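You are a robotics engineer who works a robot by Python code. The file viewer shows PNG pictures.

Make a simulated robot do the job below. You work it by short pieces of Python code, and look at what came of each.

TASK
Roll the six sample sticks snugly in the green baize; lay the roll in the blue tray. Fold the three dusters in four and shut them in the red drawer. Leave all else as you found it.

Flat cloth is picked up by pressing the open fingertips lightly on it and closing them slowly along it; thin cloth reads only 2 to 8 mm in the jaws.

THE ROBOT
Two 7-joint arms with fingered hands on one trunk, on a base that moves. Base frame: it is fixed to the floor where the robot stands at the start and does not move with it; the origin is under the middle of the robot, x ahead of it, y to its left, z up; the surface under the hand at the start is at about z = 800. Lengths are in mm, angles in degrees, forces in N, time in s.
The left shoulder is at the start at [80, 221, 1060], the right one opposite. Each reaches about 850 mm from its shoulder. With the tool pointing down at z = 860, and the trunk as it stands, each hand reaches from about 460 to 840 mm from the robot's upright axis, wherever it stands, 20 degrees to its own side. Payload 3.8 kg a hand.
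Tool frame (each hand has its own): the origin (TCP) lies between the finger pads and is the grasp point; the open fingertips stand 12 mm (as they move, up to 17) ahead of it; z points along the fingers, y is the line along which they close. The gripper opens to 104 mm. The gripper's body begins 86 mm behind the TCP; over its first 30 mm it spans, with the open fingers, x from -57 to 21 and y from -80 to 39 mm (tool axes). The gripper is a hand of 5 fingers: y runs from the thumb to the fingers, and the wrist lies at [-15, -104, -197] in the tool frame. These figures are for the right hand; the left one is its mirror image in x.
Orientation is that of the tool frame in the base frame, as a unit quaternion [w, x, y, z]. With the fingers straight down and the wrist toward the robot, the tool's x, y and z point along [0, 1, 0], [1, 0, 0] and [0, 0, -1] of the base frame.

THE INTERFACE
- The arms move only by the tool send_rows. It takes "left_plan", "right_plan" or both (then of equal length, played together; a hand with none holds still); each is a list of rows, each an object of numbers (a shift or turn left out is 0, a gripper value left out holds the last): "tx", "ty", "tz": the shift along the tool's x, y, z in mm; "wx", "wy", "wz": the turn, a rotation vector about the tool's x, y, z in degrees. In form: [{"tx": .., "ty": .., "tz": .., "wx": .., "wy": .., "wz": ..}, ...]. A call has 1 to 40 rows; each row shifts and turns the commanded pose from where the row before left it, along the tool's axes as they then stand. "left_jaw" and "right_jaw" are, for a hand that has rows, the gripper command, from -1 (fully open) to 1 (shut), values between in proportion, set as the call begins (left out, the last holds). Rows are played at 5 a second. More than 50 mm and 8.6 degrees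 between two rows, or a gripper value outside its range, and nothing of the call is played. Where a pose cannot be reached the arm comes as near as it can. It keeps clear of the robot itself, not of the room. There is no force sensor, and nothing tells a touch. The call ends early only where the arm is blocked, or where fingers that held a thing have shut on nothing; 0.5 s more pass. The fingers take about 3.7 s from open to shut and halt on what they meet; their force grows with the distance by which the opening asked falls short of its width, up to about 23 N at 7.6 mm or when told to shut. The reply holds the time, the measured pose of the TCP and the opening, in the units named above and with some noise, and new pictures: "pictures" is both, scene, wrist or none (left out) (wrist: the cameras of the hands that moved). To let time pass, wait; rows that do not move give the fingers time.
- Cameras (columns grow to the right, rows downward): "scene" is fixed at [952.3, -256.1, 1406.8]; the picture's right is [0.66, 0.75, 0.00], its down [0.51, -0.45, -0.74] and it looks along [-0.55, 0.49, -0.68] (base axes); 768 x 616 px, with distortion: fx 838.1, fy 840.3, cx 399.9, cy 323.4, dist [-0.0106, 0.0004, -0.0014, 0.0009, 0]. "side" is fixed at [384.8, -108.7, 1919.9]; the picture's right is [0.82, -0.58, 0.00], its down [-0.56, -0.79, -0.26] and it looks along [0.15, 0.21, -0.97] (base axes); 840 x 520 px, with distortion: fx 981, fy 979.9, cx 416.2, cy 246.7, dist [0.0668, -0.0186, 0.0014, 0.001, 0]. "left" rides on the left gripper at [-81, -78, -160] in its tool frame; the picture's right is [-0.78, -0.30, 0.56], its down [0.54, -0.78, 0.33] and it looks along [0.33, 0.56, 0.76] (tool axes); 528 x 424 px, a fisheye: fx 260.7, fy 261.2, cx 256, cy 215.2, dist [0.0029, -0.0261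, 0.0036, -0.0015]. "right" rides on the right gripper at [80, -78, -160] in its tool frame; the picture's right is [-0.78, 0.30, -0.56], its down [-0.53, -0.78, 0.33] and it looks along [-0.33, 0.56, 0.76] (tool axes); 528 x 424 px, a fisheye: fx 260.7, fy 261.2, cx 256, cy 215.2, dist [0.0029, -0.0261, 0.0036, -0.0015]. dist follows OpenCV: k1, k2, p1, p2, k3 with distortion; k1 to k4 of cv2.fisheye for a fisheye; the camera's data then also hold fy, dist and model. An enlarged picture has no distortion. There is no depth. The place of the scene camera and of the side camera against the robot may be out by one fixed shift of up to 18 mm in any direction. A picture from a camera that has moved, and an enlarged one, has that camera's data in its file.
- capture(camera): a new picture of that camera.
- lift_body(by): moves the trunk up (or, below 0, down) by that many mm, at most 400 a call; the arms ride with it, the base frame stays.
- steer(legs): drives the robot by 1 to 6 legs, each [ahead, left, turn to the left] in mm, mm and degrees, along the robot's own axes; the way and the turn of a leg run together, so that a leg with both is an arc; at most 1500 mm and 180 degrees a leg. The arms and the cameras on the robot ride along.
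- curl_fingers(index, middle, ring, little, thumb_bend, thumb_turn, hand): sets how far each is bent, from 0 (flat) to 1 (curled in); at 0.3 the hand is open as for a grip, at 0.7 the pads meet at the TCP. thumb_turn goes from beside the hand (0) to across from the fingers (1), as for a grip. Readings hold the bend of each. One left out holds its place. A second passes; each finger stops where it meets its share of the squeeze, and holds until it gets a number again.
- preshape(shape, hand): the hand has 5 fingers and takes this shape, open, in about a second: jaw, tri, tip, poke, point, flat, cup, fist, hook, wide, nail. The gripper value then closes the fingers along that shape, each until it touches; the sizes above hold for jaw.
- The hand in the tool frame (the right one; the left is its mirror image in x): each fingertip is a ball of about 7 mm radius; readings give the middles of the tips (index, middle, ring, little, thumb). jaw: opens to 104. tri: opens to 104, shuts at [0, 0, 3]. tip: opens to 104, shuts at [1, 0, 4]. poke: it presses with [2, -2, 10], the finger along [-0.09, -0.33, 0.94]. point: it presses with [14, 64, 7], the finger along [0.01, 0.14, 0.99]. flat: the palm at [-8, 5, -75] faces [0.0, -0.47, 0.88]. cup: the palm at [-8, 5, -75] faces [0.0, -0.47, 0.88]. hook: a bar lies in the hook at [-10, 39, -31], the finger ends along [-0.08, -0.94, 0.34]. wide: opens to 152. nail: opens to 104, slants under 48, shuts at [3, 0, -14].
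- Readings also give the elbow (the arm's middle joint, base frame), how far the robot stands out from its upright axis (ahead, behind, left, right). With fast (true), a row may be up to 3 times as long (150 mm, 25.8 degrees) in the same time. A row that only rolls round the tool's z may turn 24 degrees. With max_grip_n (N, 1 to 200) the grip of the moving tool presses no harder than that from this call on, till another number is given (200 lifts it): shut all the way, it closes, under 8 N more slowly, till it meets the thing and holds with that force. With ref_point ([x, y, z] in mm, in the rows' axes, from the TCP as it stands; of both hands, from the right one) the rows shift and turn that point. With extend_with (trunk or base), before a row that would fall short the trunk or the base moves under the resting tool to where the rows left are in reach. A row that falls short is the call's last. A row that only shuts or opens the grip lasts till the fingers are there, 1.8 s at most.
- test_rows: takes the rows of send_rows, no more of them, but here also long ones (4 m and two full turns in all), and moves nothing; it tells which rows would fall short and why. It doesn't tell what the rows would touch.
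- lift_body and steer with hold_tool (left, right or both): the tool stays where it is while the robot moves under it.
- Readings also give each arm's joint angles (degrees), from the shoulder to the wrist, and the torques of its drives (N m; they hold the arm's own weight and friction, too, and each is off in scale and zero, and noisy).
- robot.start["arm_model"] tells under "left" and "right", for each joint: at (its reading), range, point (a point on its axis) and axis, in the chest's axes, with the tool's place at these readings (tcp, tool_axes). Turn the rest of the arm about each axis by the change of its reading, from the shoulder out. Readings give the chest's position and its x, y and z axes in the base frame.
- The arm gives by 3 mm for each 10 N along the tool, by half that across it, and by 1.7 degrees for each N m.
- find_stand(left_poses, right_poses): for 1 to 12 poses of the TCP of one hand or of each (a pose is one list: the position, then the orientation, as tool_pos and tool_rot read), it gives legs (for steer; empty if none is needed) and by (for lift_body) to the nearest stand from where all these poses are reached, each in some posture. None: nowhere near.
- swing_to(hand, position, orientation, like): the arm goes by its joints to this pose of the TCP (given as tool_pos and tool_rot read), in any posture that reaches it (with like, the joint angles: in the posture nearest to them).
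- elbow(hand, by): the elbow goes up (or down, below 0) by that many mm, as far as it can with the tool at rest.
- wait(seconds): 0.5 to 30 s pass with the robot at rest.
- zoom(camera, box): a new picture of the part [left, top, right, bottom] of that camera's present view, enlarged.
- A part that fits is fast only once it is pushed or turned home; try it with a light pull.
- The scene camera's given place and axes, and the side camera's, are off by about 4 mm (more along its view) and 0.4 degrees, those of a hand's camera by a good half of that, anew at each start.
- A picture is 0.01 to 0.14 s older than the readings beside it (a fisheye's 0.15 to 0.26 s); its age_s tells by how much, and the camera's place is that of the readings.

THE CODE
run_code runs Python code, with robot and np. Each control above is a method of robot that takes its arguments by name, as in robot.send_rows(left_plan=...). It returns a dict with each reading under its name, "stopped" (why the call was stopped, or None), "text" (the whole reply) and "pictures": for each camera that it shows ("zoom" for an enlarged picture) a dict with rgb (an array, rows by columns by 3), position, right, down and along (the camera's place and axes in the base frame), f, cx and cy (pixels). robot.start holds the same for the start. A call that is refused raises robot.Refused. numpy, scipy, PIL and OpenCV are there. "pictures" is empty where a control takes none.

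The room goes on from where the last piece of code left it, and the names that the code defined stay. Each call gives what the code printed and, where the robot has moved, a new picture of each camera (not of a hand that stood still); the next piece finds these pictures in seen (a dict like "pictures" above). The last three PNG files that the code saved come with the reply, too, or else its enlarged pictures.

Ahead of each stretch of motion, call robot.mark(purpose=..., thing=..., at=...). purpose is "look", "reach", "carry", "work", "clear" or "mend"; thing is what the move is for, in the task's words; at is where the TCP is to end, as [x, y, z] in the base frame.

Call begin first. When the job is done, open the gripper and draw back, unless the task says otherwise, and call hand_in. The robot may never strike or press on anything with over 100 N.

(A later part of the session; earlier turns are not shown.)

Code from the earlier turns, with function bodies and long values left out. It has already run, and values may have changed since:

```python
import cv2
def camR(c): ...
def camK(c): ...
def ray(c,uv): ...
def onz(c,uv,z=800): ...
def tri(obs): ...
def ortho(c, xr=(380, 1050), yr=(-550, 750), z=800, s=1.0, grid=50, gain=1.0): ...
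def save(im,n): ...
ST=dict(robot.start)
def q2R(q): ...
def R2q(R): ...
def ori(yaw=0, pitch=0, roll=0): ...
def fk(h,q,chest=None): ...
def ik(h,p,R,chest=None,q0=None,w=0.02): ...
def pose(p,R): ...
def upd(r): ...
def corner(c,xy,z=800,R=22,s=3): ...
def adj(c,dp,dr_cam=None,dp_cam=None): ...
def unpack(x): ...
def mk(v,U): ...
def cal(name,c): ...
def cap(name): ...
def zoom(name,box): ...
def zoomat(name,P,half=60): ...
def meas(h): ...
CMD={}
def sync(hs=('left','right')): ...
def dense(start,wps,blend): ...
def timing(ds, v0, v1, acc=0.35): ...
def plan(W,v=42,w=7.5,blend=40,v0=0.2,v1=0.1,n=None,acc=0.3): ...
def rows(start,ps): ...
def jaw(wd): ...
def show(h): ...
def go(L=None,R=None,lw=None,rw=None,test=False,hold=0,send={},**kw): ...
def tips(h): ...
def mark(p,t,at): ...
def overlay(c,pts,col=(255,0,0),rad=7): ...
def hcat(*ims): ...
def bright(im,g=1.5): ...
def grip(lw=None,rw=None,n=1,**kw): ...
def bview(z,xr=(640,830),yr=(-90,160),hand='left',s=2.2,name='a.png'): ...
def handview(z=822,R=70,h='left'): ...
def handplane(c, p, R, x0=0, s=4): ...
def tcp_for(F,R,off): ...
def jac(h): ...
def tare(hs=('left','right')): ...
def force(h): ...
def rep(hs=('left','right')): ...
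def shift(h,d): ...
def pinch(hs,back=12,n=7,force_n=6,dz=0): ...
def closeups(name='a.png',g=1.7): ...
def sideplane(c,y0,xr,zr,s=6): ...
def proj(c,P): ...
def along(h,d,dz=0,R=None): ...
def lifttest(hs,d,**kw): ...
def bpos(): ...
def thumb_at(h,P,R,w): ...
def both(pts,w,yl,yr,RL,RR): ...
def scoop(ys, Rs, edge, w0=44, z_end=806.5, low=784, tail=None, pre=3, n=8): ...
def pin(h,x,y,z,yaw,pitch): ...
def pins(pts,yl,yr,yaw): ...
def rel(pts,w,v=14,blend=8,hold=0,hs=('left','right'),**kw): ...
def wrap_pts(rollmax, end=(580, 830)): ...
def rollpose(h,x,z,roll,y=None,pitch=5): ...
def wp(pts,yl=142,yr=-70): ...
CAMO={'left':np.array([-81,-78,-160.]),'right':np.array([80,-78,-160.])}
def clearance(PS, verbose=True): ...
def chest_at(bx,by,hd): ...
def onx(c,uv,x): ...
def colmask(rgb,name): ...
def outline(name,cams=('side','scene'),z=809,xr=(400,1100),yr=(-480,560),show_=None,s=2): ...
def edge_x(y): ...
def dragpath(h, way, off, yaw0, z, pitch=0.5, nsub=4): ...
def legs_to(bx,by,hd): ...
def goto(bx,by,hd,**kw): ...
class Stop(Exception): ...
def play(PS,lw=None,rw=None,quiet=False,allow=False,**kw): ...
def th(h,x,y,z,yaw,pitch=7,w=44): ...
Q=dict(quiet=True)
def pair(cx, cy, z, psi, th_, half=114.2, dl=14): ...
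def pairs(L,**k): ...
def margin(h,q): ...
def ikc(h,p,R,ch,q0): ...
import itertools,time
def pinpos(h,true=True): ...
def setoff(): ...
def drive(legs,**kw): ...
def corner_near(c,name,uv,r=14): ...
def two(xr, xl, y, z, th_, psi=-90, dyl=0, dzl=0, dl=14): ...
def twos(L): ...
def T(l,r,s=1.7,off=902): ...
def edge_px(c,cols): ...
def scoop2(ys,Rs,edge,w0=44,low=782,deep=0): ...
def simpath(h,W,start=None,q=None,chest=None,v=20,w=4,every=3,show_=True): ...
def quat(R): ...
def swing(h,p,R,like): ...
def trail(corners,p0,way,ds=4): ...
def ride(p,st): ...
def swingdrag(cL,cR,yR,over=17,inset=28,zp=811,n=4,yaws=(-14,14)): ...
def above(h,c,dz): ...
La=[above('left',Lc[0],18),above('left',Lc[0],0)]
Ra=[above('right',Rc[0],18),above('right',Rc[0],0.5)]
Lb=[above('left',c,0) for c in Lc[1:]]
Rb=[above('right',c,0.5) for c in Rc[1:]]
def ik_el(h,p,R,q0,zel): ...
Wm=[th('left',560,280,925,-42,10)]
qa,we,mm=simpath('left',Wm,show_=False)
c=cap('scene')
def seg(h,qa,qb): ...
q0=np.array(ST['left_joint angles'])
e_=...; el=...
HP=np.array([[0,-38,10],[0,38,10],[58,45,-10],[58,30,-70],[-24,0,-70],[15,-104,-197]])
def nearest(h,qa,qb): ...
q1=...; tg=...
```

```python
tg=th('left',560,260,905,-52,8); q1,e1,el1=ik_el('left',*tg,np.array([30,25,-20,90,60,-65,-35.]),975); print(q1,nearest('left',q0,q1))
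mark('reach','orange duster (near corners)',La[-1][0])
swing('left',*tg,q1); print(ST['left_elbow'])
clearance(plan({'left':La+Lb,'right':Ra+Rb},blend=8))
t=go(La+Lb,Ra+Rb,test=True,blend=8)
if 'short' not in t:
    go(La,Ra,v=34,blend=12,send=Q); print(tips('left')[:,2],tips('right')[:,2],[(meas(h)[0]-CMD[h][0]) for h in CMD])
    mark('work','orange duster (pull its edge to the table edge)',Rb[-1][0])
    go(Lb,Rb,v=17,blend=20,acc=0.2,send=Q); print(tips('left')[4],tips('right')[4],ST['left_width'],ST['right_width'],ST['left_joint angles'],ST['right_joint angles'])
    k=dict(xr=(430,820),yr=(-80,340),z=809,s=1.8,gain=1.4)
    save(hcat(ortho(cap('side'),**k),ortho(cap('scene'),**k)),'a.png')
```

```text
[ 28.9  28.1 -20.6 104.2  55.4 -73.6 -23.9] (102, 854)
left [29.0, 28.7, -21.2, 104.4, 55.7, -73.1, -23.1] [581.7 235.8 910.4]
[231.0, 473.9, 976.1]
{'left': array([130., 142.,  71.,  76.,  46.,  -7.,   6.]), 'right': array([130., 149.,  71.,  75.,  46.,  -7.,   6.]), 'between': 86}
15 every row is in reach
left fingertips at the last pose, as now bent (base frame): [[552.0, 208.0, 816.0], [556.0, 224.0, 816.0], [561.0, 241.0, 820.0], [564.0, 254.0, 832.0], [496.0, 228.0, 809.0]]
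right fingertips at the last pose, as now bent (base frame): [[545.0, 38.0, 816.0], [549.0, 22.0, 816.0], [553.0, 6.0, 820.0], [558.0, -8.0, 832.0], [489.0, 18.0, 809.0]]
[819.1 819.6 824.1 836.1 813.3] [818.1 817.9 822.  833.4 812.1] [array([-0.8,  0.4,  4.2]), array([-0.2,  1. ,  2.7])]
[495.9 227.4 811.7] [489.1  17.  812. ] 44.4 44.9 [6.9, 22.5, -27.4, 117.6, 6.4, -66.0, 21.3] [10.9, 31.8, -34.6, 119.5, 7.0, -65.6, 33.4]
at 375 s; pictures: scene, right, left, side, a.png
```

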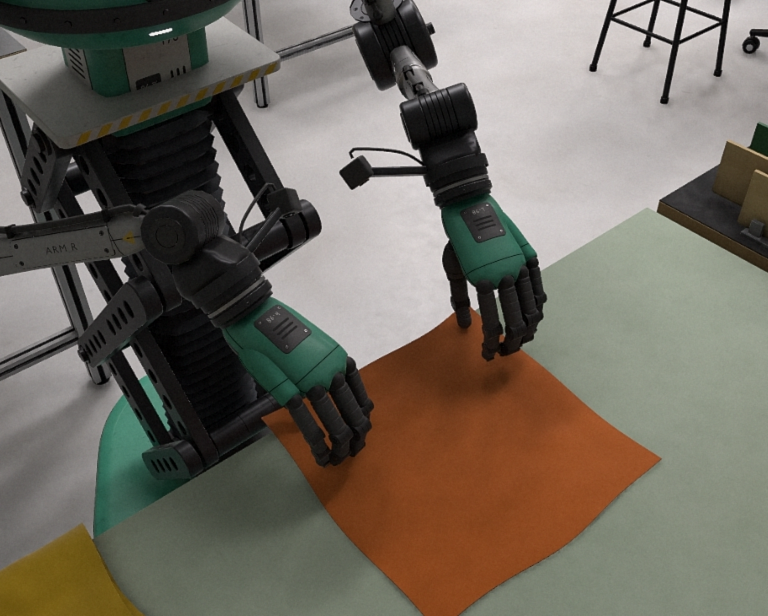

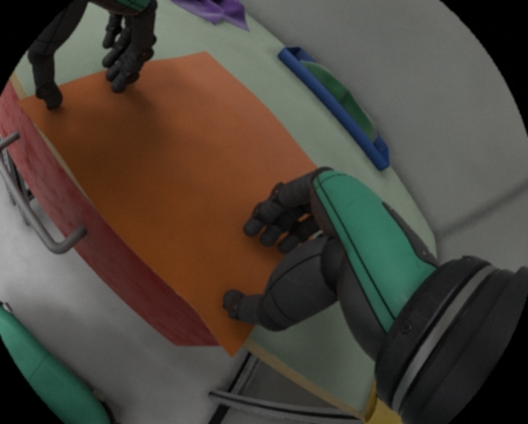

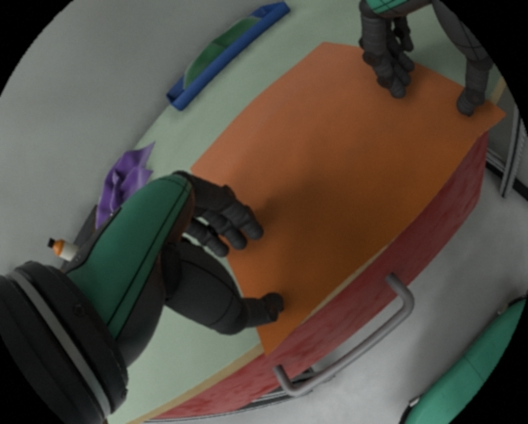

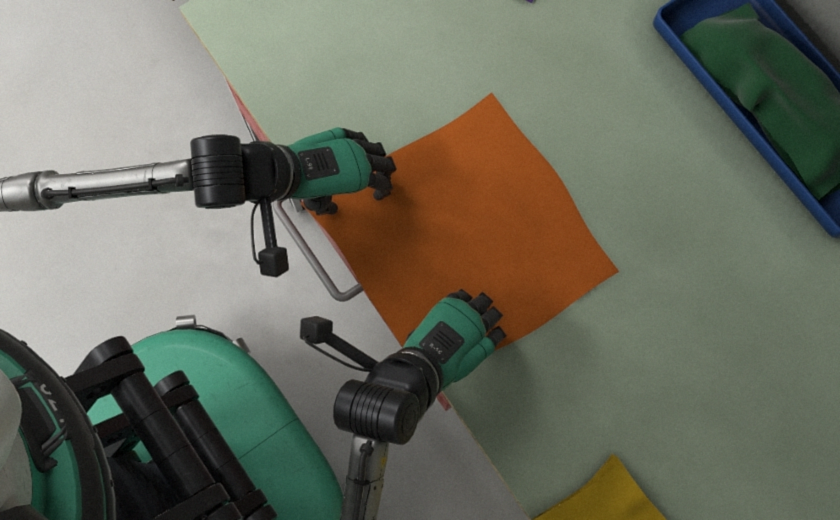

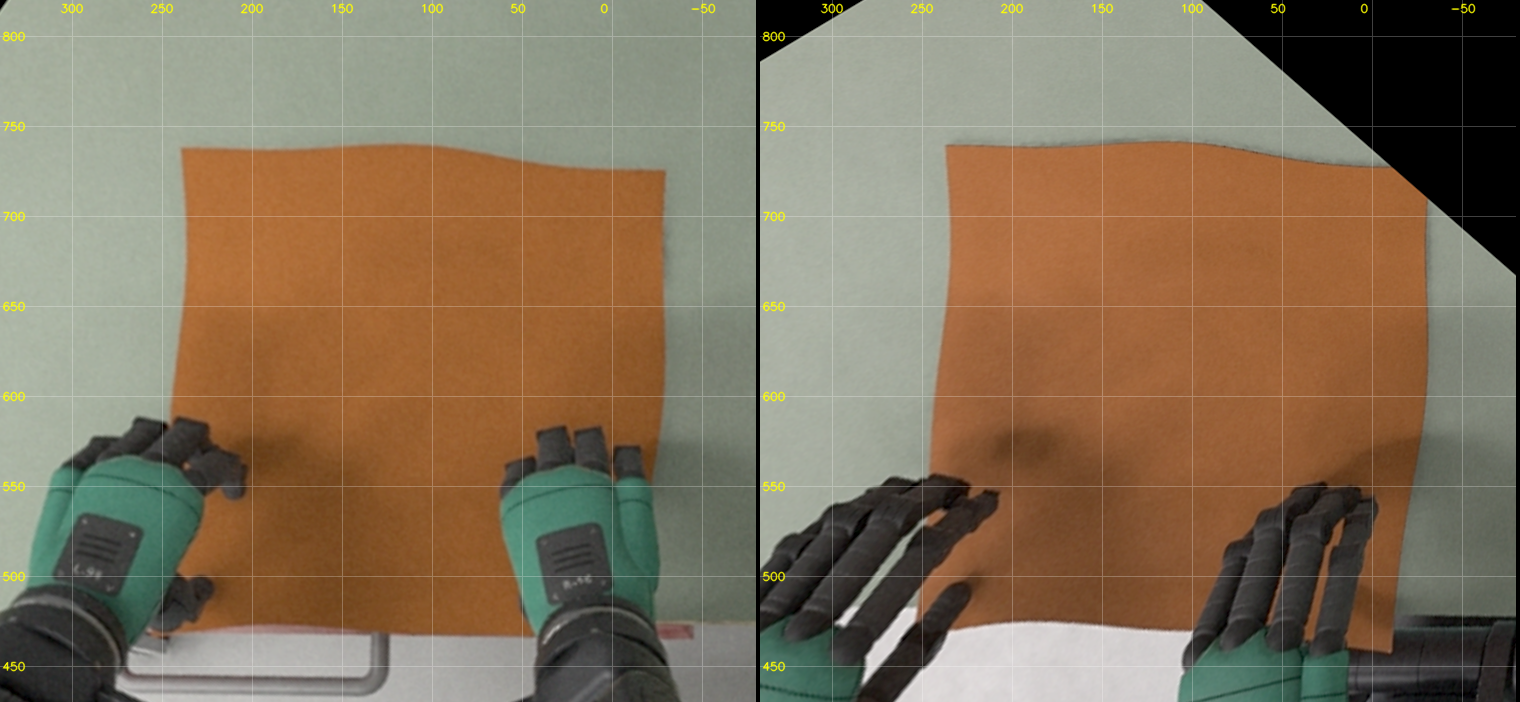

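```python
yl,yr=237,4
go([th('left',489,228,811,-14)],None,v=6,send=Q)
La=[th('left',489,228,828,-14,10),th('left',458,234,835,-14,32),th('left',440,yl,812,-14,45),th('left',444,yl,790,-14,45)]
Ra=[th('right',488,18,828,14,10),th('right',455,8,835,14,32),th('right',434,yr,812,14,45),th('right',438,yr,790,14,45)]
t=go(La,Ra,test=True,blend=10)
if 'short' not in t:
    mark('reach','orange duster (near corners)',Ra[-1][0])
    go(La,Ra,v=26,blend=10,send=Q); print(ST['left_joint angles'],ST['right_joint angles'])
    k=dict(xr=(400,560),yr=(-60,310),z=808,s=2.4,gain=1.4,grid=20)
    save(hcat(ortho(zoomat('side',(480,120,808),190),**k),ortho(zoomat('scene',(480,120,808),150),**k)),'a.png'); closeups('b.png')
```

```text
9 every row is in reach
left fingertips at the last pose, as now bent (base frame): [[488.0, 221.0, 829.0], [492.0, 238.0, 829.0], [494.0, 255.0, 833.0], [490.0, 270.0, 842.0], [448.0, 238.0, 788.0]]
right fingertips at the last pose, as now bent (base frame): [[479.0, 20.0, 828.0], [483.0, 3.0, 828.0], [485.0, -13.0, 832.0], [482.0, -29.0, 842.0], [439.0, 4.0, 787.0]]
[-31.3, 9.0, -11.9, 119.0, -32.9, 0.3, 32.9] [-34.8, 4.4, -9.2, 120.2, -63.9, 3.4, 60.9]
at 379 s; pictures: scene, right, left, side, a.png, b.png
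```

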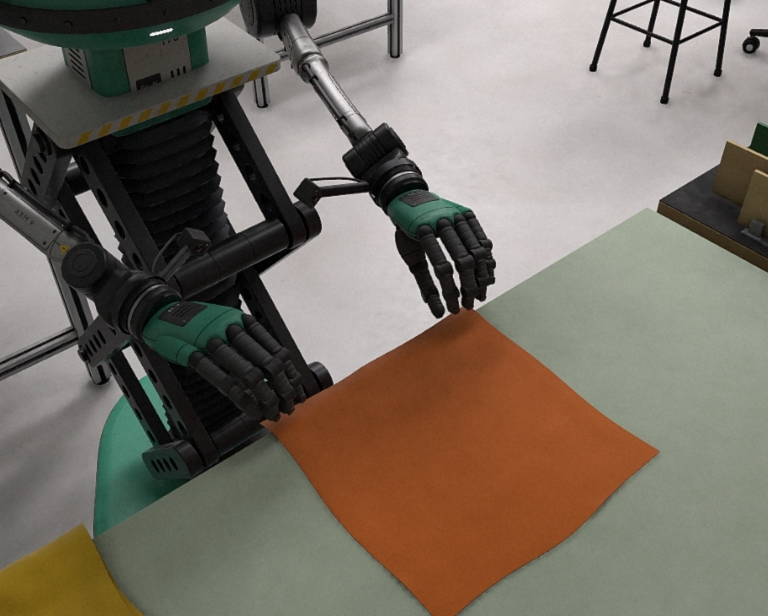

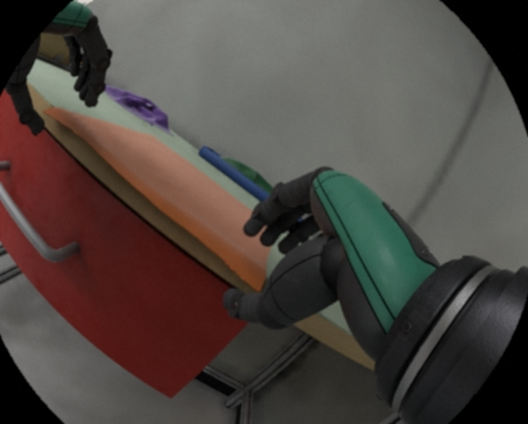

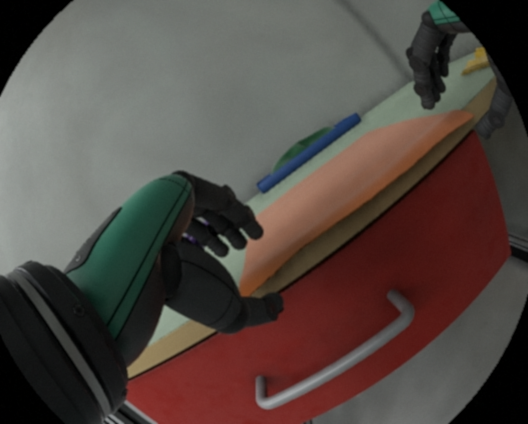

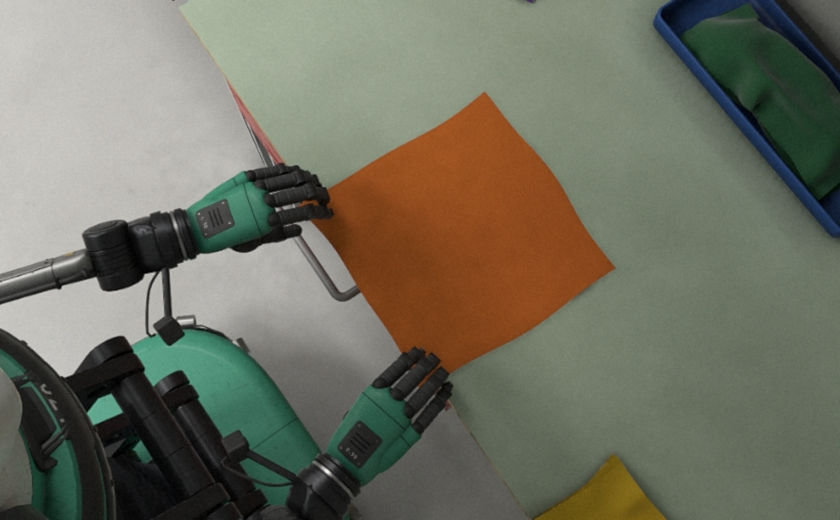

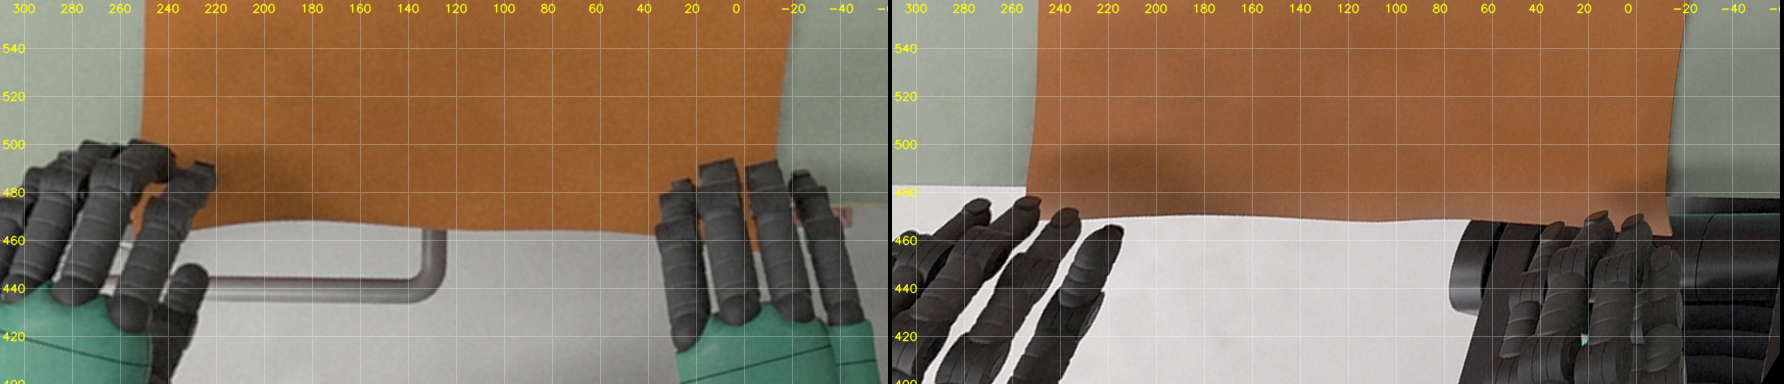

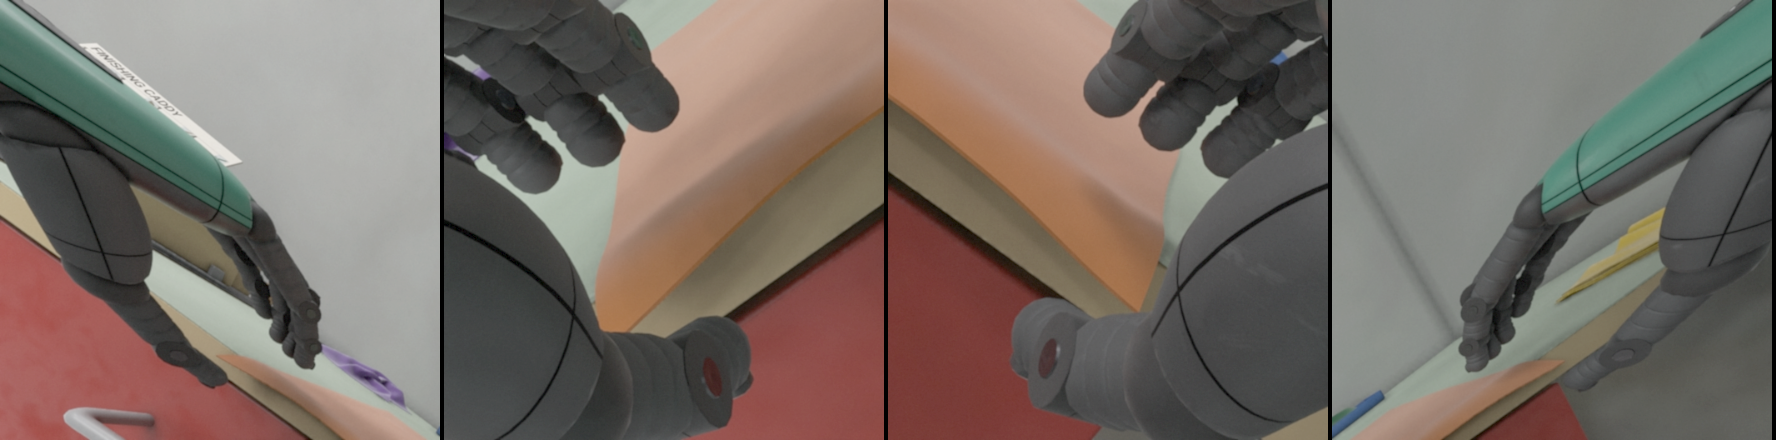

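```python
c=cap('side'); b=np.array(ST['robot x, y, heading'][:2])
for z in(150,300): print(z,[ (onz(c,uv,z)[:2]-b).round() for uv in[(130,372),(165,337),(200,329),(240,340),(275,385),(320,455),(340,505)]])
cl=cap('left'); save(bright(cv2.resize(cl['rgb'],None,fx=2,fy=2),1.8),'a.png')
save(bright(zoom('side',[180,20,400,220])['rgb'],1.5),'b.png')
```

```text
150 [array([ 25., 263.]), array([109., 282.]), array([168., 258.]), array([217., 198.]), array([225.,  93.]), array([223., -57.]), array([ 204., -148.])]
300 [array([ 48., 221.]), array([125., 238.]), array([180., 216.]), array([225., 162.]), array([231.,  65.]), array([230., -72.]), array([ 213., -155.])]
at 379 s; pictures: a.png, b.png
```

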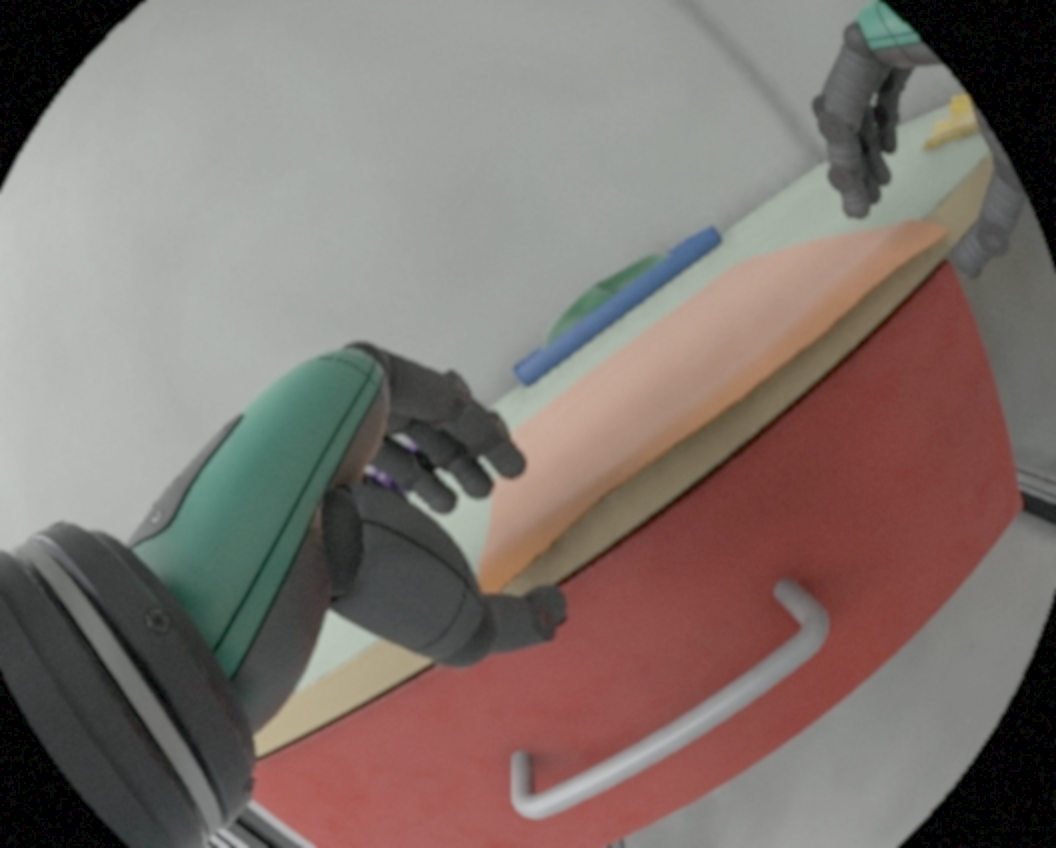

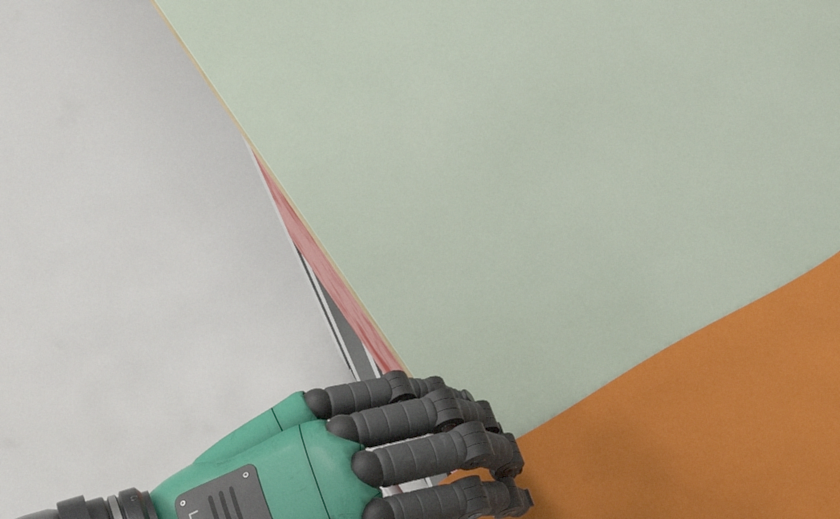

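```python
print([onz(c,uv,0) for uv in[(302,210),(296,205),(280,178),(275,172)]])
ys={'left':238,'right':5}; Rs={'left':ori(-14,45),'right':ori(14,45)}
mark('work','orange duster (grip the near corners)',(472,5,812))
scoop(ys,Rs,{h:edge_x(ys[h]) for h in ys},low=781,pre=4); print(pinpos('left'),pinpos('right'),ST['left_joint angles'],ST['right_joint angles'])
closeups('b.png')
L,R=pairs([(478,121,836,-1,-2),(510,137,935,-9,-12),(585,198,1085,-35,-12)],half=116.0)
t=go(L,R,test=True,v=30,blend=30)
for h,W in(('left',L),('right',R)): print(simpath(h,W,show_=False))
```

```text
[array([527.2, 508.1,   0. ]), array([523.1, 524.2,   0. ]), array([528.2, 592.3,   0. ]), array([527. , 609.3,  -0. ])]
[477.3 238.1 810.9] [473.    7.3 811.8] [-28.6, 10.5, -12.0, 117.8, -31.5, -1.1, 33.5] [-31.3, 8.0, -10.7, 119.0, -62.0, 0.0, 62.0]
14 every row is in reach
left fingertips at the last pose, as now bent (base frame): [[653.0, 283.0, 1086.0], [666.0, 298.0, 1083.0], [675.0, 311.0, 1085.0], [684.0, 325.0, 1096.0], [651.0, 295.0, 1080.0]]
right fingertips at the last pose, as now bent (base frame): [[525.0, 108.0, 1084.0], [519.0, 90.0, 1082.0], [509.0, 78.0, 1084.0], [498.0, 65.0, 1094.0], [516.0, 104.0, 1080.0]]
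(array([ 48.7,  51.2, -29.6,  97.2,  95.5, -48.2, -27.9]), 0.008482202160890217, np.float64(11.202803249601686))
(array([ 17.7, -15.7, -46. , 125.1, -62.7, -93.8,  34.8]), 0.0066256615624451535, np.float64(2.873071169137745))
at 383 s; pictures: scene, right, left, side, b.png
```

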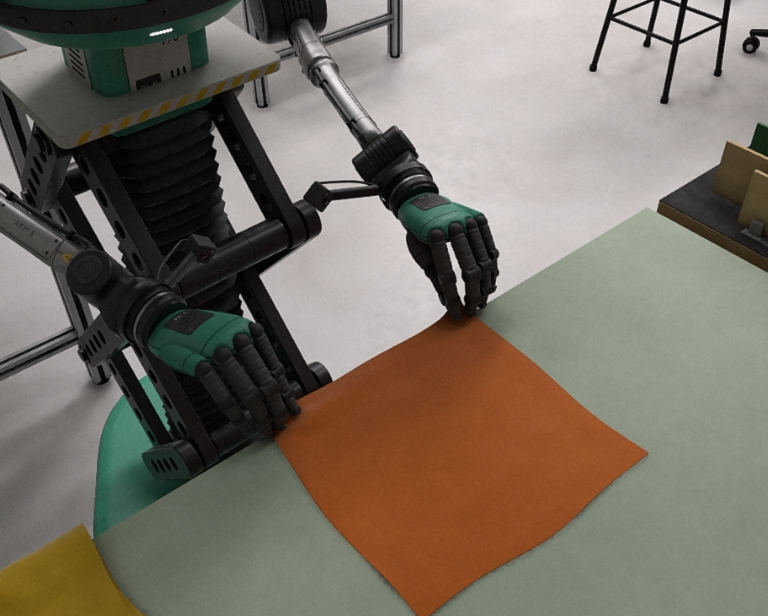

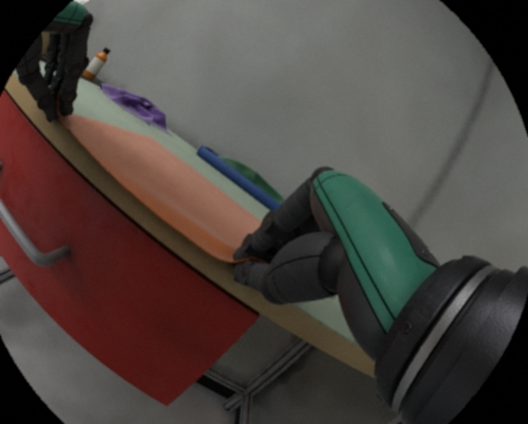

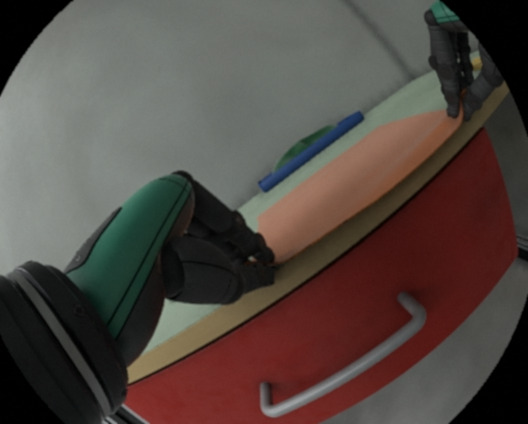

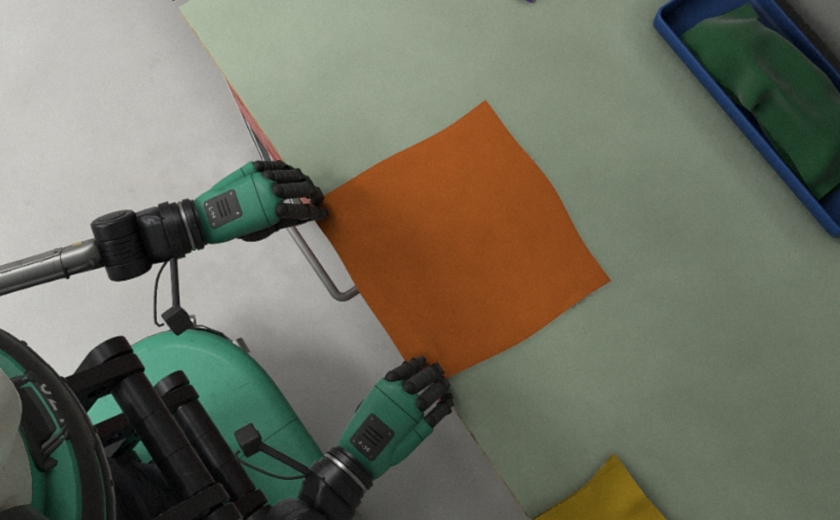

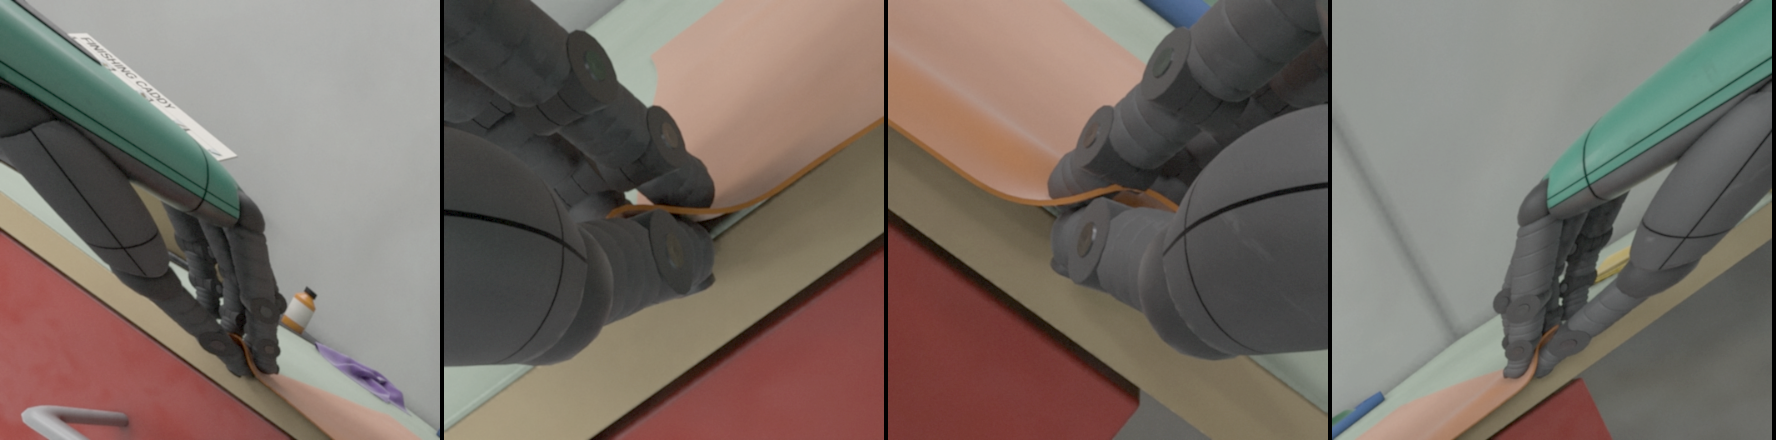

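```python
L,R=pairs([(478,122,836,-1,-2),(510,138,935,-9,-12),(582,204,1082,-34,-12)],half=115.7)
mark('work','orange duster (lift to fold)',R[-1][0])
go(L,R,v=30,blend=30,send=Q); print(ST['left_joint angles'],ST['right_joint angles'])
print(ride(pinpos('left'),(225,350,-55)),ride(pinpos('right'),(225,350,-55)))
mark('carry','orange duster (turn it a quarter)',(474,-20,1082))
goto(225,350,-55)
print(pinpos('left'),pinpos('right'))
time.sleep(1.5)
cl=cap('left'); cr=cap('right'); save(hcat(cv2.resize(cl['rgb'],None,fx=1.7,fy=1.7),cv2.resize(cr['rgb'],None,fx=1.7,fy=1.7)),'a.png')
```

```text
[53.1, 58.1, -38.4, 98.9, 102.0, -41.9, -28.7] [33.2, -2.0, -52.8, 125.1, -47.9, -108.7, 46.2]
[ 698.8  -25.6 1082.7] [ 469.5  -26.2 1081.6]
base [224.6, 350.5, -55.6] chest [221.7, 353.0, 1206.4] [620.0, 360.0, 540.0, 350.0] [('left', array([ 697.6,  -33.4, 1084.2])), ('right', array([ 466. ,  -30.3, 1082.1]))]
[ 695.6  -31.4 1082.8] [ 466.6  -30.3 1081.7]
at 391 s; pictures: scene, right, left, side, a.png
```

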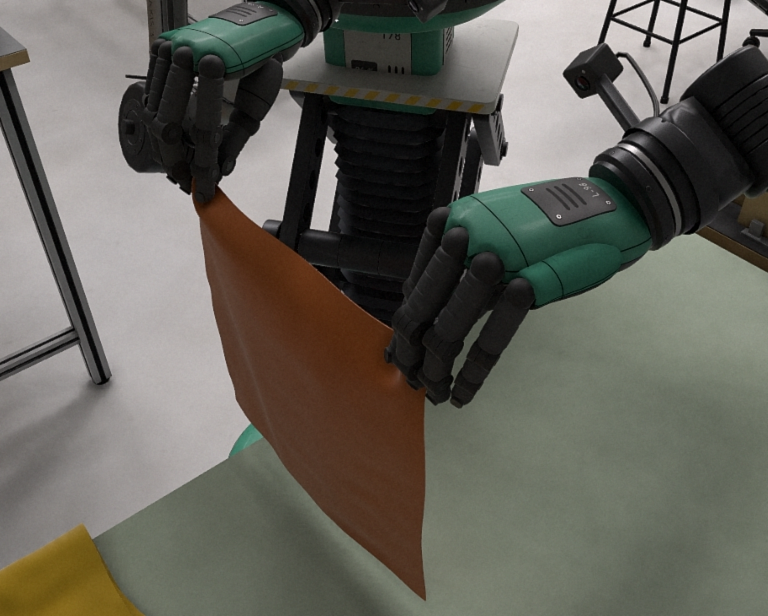

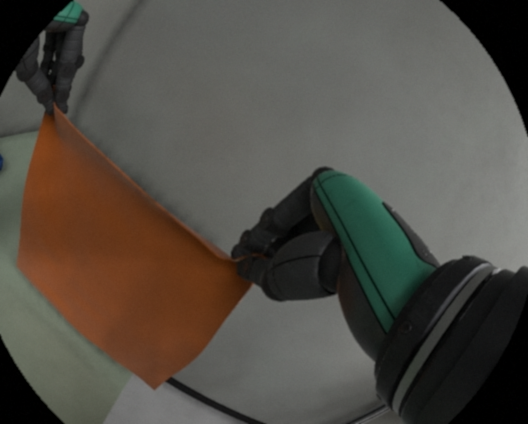

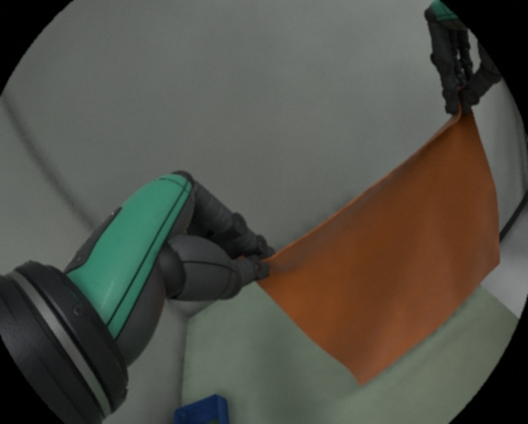

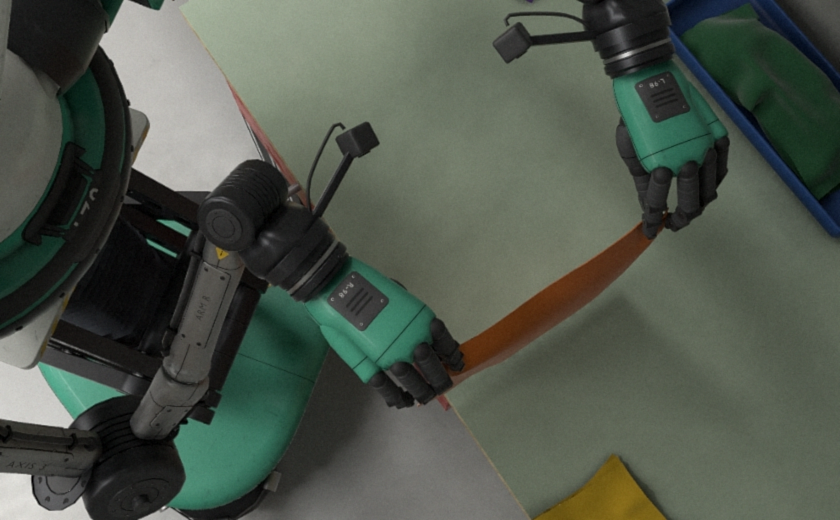

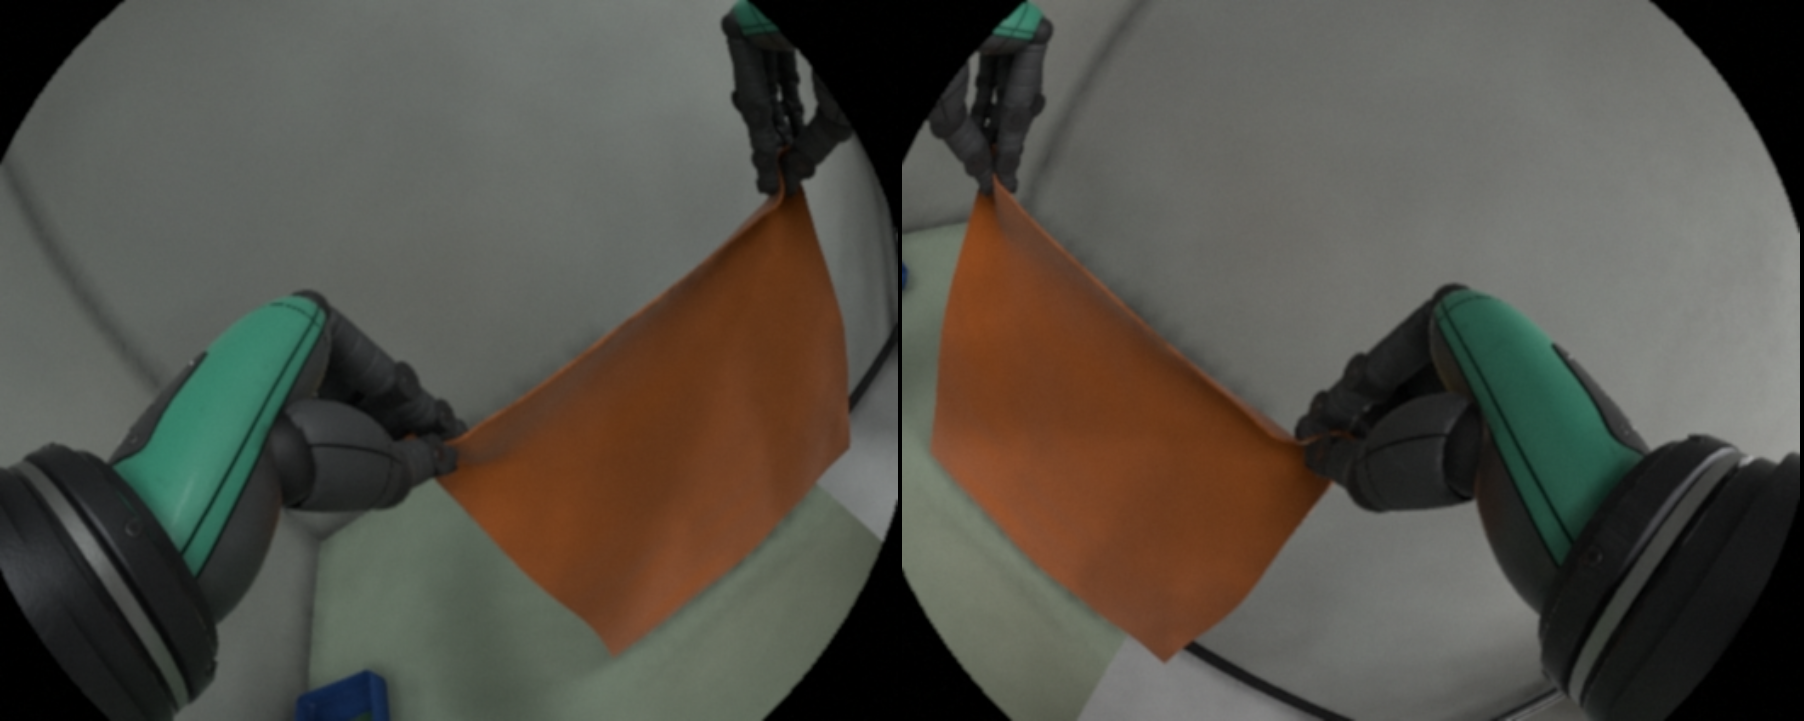

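```python
cs=cap('scene'); s_=1.7
print(tri([(cl,(616/s_,657/s_)),(cr,(28/s_,449/s_)),(cs,(426,601))]),tri([(cl,(850/s_,446/s_)),(cr,(263/s_,663/s_)),(cs,(236,399))]))
print(T((616,657),(930,449)),T((850,446),(1165,663)))
save(bright(cs['rgb'],1.3),'a.png')
```

```text
(array([711.5, -28.6, 831.2]), [1.3, 1.5, 1.1]) (array([443.3, -24.5, 832.4]), [1.9, 2.4, 0.8])
(array([709.7, -25.6, 836.9]), [0.5, 0.5]) (array([443.7, -24.2, 832.5]), [2.1, 2.1])
at 391 s; pictures: a.png
```

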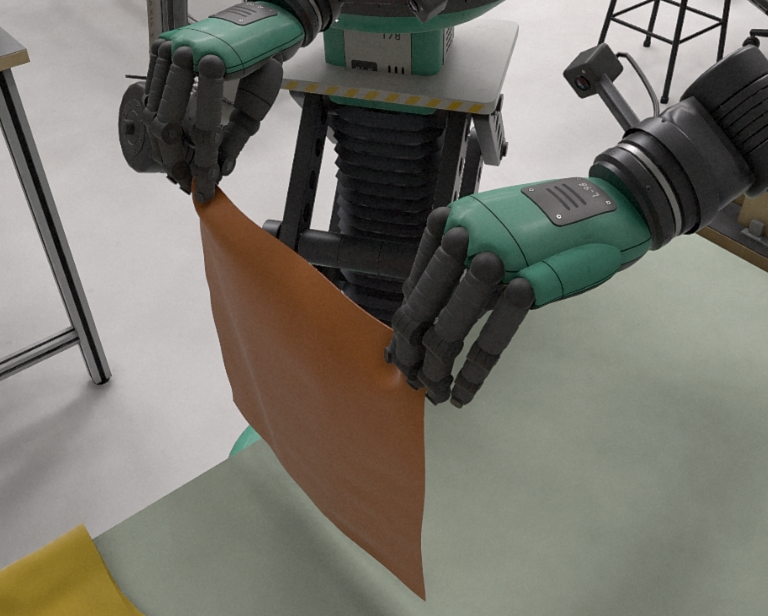

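```python
xr,xl=485,714.5
mark('work','orange duster (first fold)',(xr,-176,931))
L,R=twos([((xr,xl,-6,1064,-13),{})]); t=go(L,R,test=True)
L2,R2=twos([((xr,xl,-45,1054,-14),{}),((xr,xl,-85,1026,-18),{}),((xr-1,xl-1,-176,931,-28),{})])
t=go(L+L2,R+R2,test=True,v=20,blend=15)
if 'short' not in t:
    go(L,R,v=8,acc=0.2,send=Q); time.sleep(1.0)
    go(L2,R2,v=16,blend=15,send=Q); print(pinpos('left'),pinpos('right'))
    k=dict(xr=(420,780),yr=(-220,10),z=809,s=2,gain=1.5,grid=20)
    save(hcat(ortho(cap('left'),**k),ortho(cap('right'),**k),ortho(cap('side'),**k),ortho(cap('scene'),**k)),'a.png')
```

```text
3 every row is in reach
left fingertips at the last pose, as now bent (base frame): [[706.0, -14.0, 1064.0], [726.0, -16.0, 1062.0], [743.0, -16.0, 1064.0], [759.0, -15.0, 1074.0], [716.0, -10.0, 1062.0]]
right fingertips at the last pose, as now bent (base frame): [[493.0, -11.0, 1063.0], [472.0, -11.0, 1061.0], [458.0, -13.0, 1063.0], [440.0, -12.0, 1073.0], [484.0, -5.0, 1061.0]]
15 every row is in reach
left fingertips at the last pose, as now bent (base frame): [[705.0, -184.0, 930.0], [726.0, -185.0, 928.0], [742.0, -185.0, 929.0], [758.0, -187.0, 940.0], [716.0, -180.0, 929.0]]
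right fingertips at the last pose, as now bent (base frame): [[492.0, -181.0, 929.0], [471.0, -181.0, 927.0], [457.0, -183.0, 928.0], [440.0, -185.0, 939.0], [483.0, -175.0, 929.0]]
[ 712.6 -176.5  930.1] [ 484.7 -176.5  930.7]
at 398 s; pictures: scene, right, left, side, a.png
```

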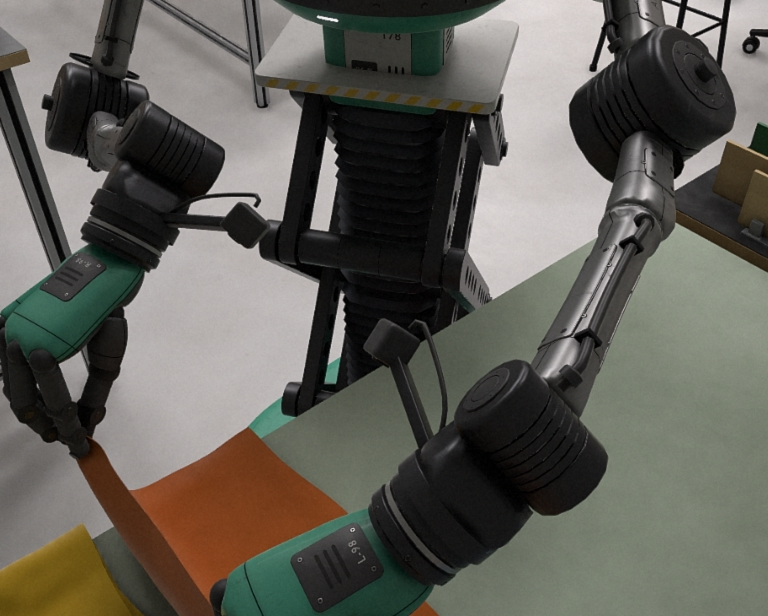

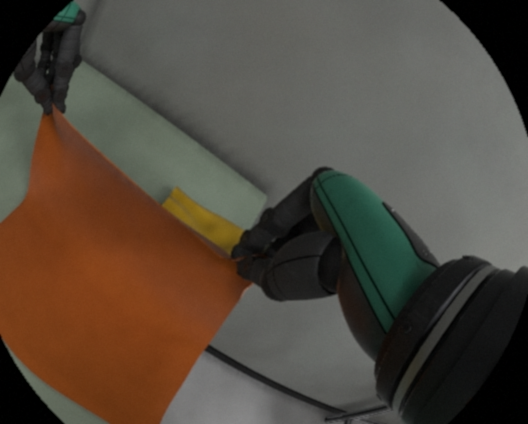

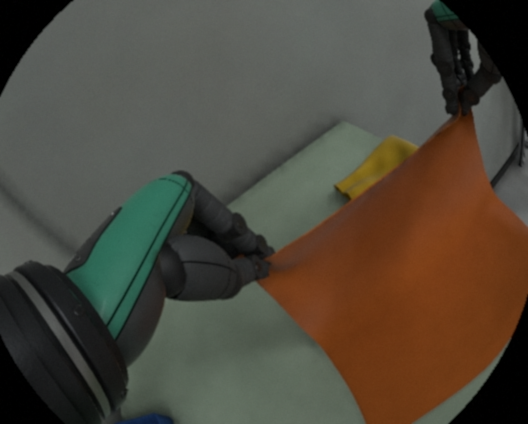

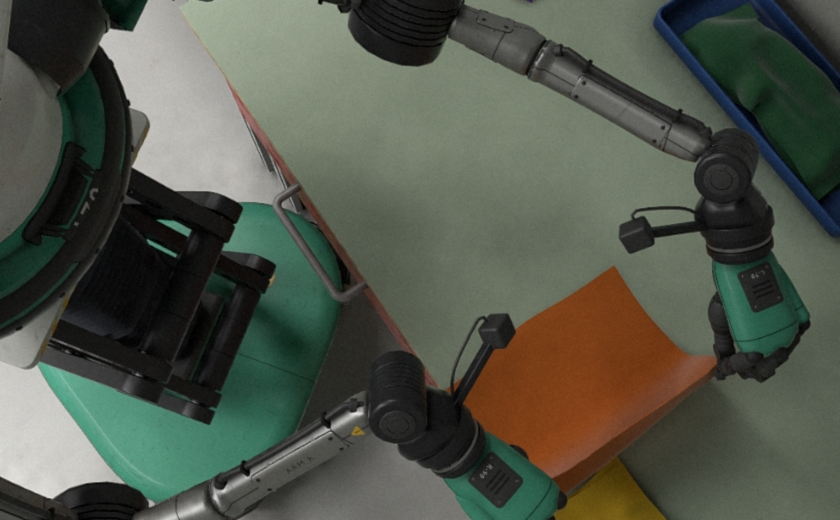

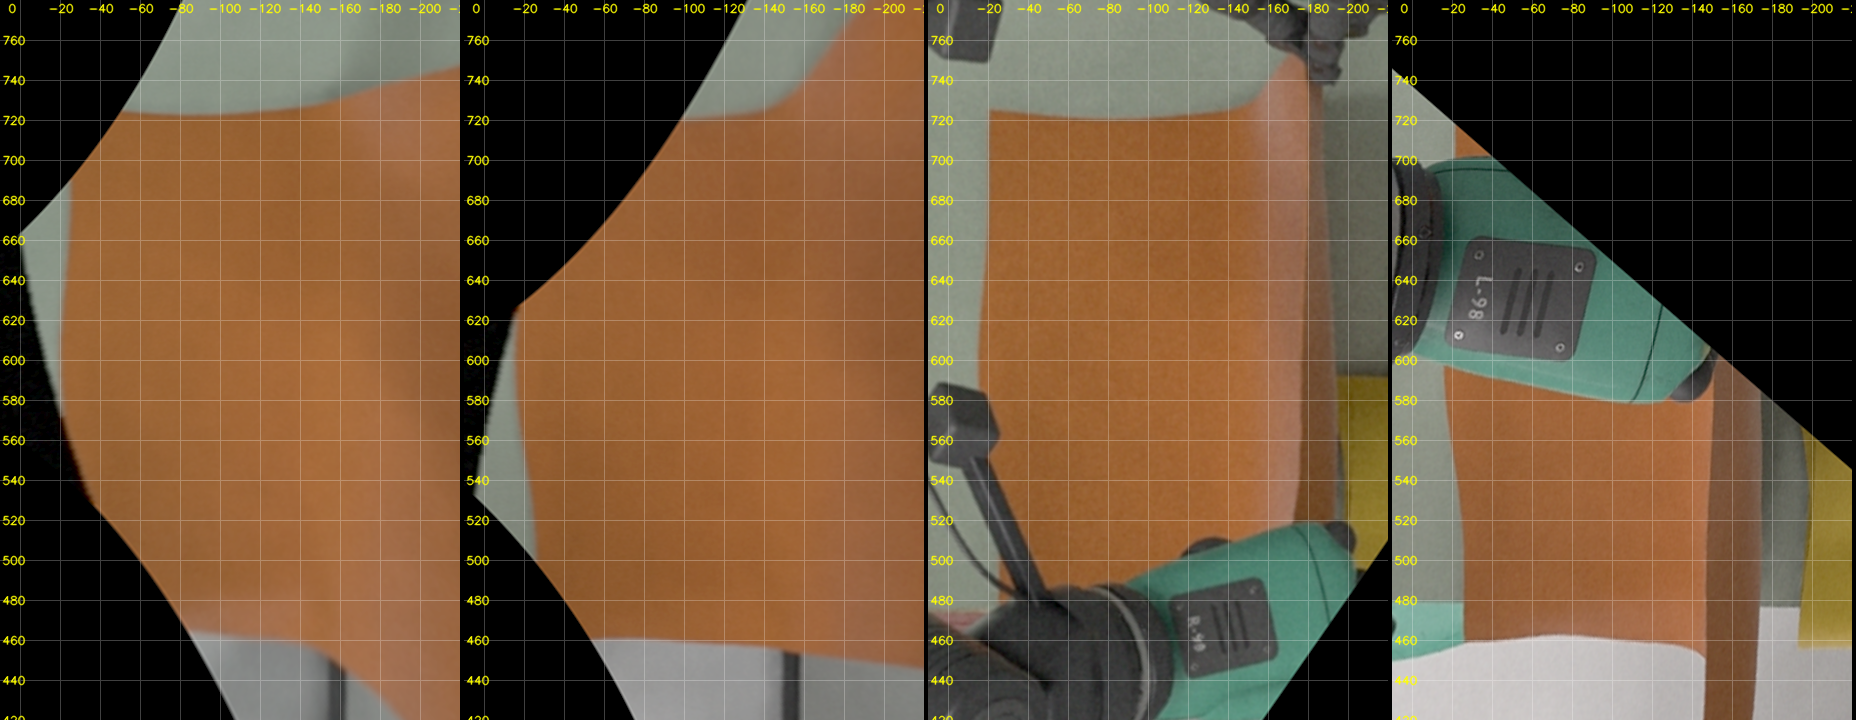

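```python
xr,xl=477.5,707
L,R=twos([((xr+4,xl+4,-135,908,-22),dict(dyl=1)),((xr+1,xl+1,-72,856,-12),dict(dyl=4)),((xr,xl,-45,831,-8),dict(dyl=5))])
t=go(L,R,test=True,v=16,blend=20)
if 'short' not in t:
    go(L,R,v=16,blend=20,send=Q); print(pinpos('left'),pinpos('right'),[(meas(h)[0]-CMD[h][0]) for h in CMD],ST['left_joint angles'],ST['right_joint angles'])
    k=dict(xr=(420,780),yr=(-200,20),z=809,s=2,gain=1.5,grid=20)
    save(hcat(ortho(zoomat('side',(590,-80,809),130),**k),ortho(zoomat('scene',(560,-60,809),130),**k)),'a.png')
```

```text
14 every row is in reach
left fingertips at the last pose, as now bent (base frame): [[699.0, -47.0, 831.0], [719.0, -49.0, 830.0], [736.0, -49.0, 831.0], [752.0, -47.0, 841.0], [709.0, -44.0, 829.0]]
right fingertips at the last pose, as now bent (base frame): [[486.0, -49.0, 830.0], [464.0, -50.0, 828.0], [450.0, -51.0, 830.0], [433.0, -50.0, 840.0], [476.0, -44.0, 828.0]]
[706.5 -40.2 830.1] [478.2 -45.1 830.8] [array([-0.5, -0.2, -0.9]), array([ 0.7, -0.1, -0.2])] [27.9, 36.2, -27.8, 73.2, 115.2, -37.8, -79.2] [20.7, 12.0, -64.7, 99.1, -54.1, -86.9, 86.3]
at 401 s; pictures: scene, right, left, side, a.png
```

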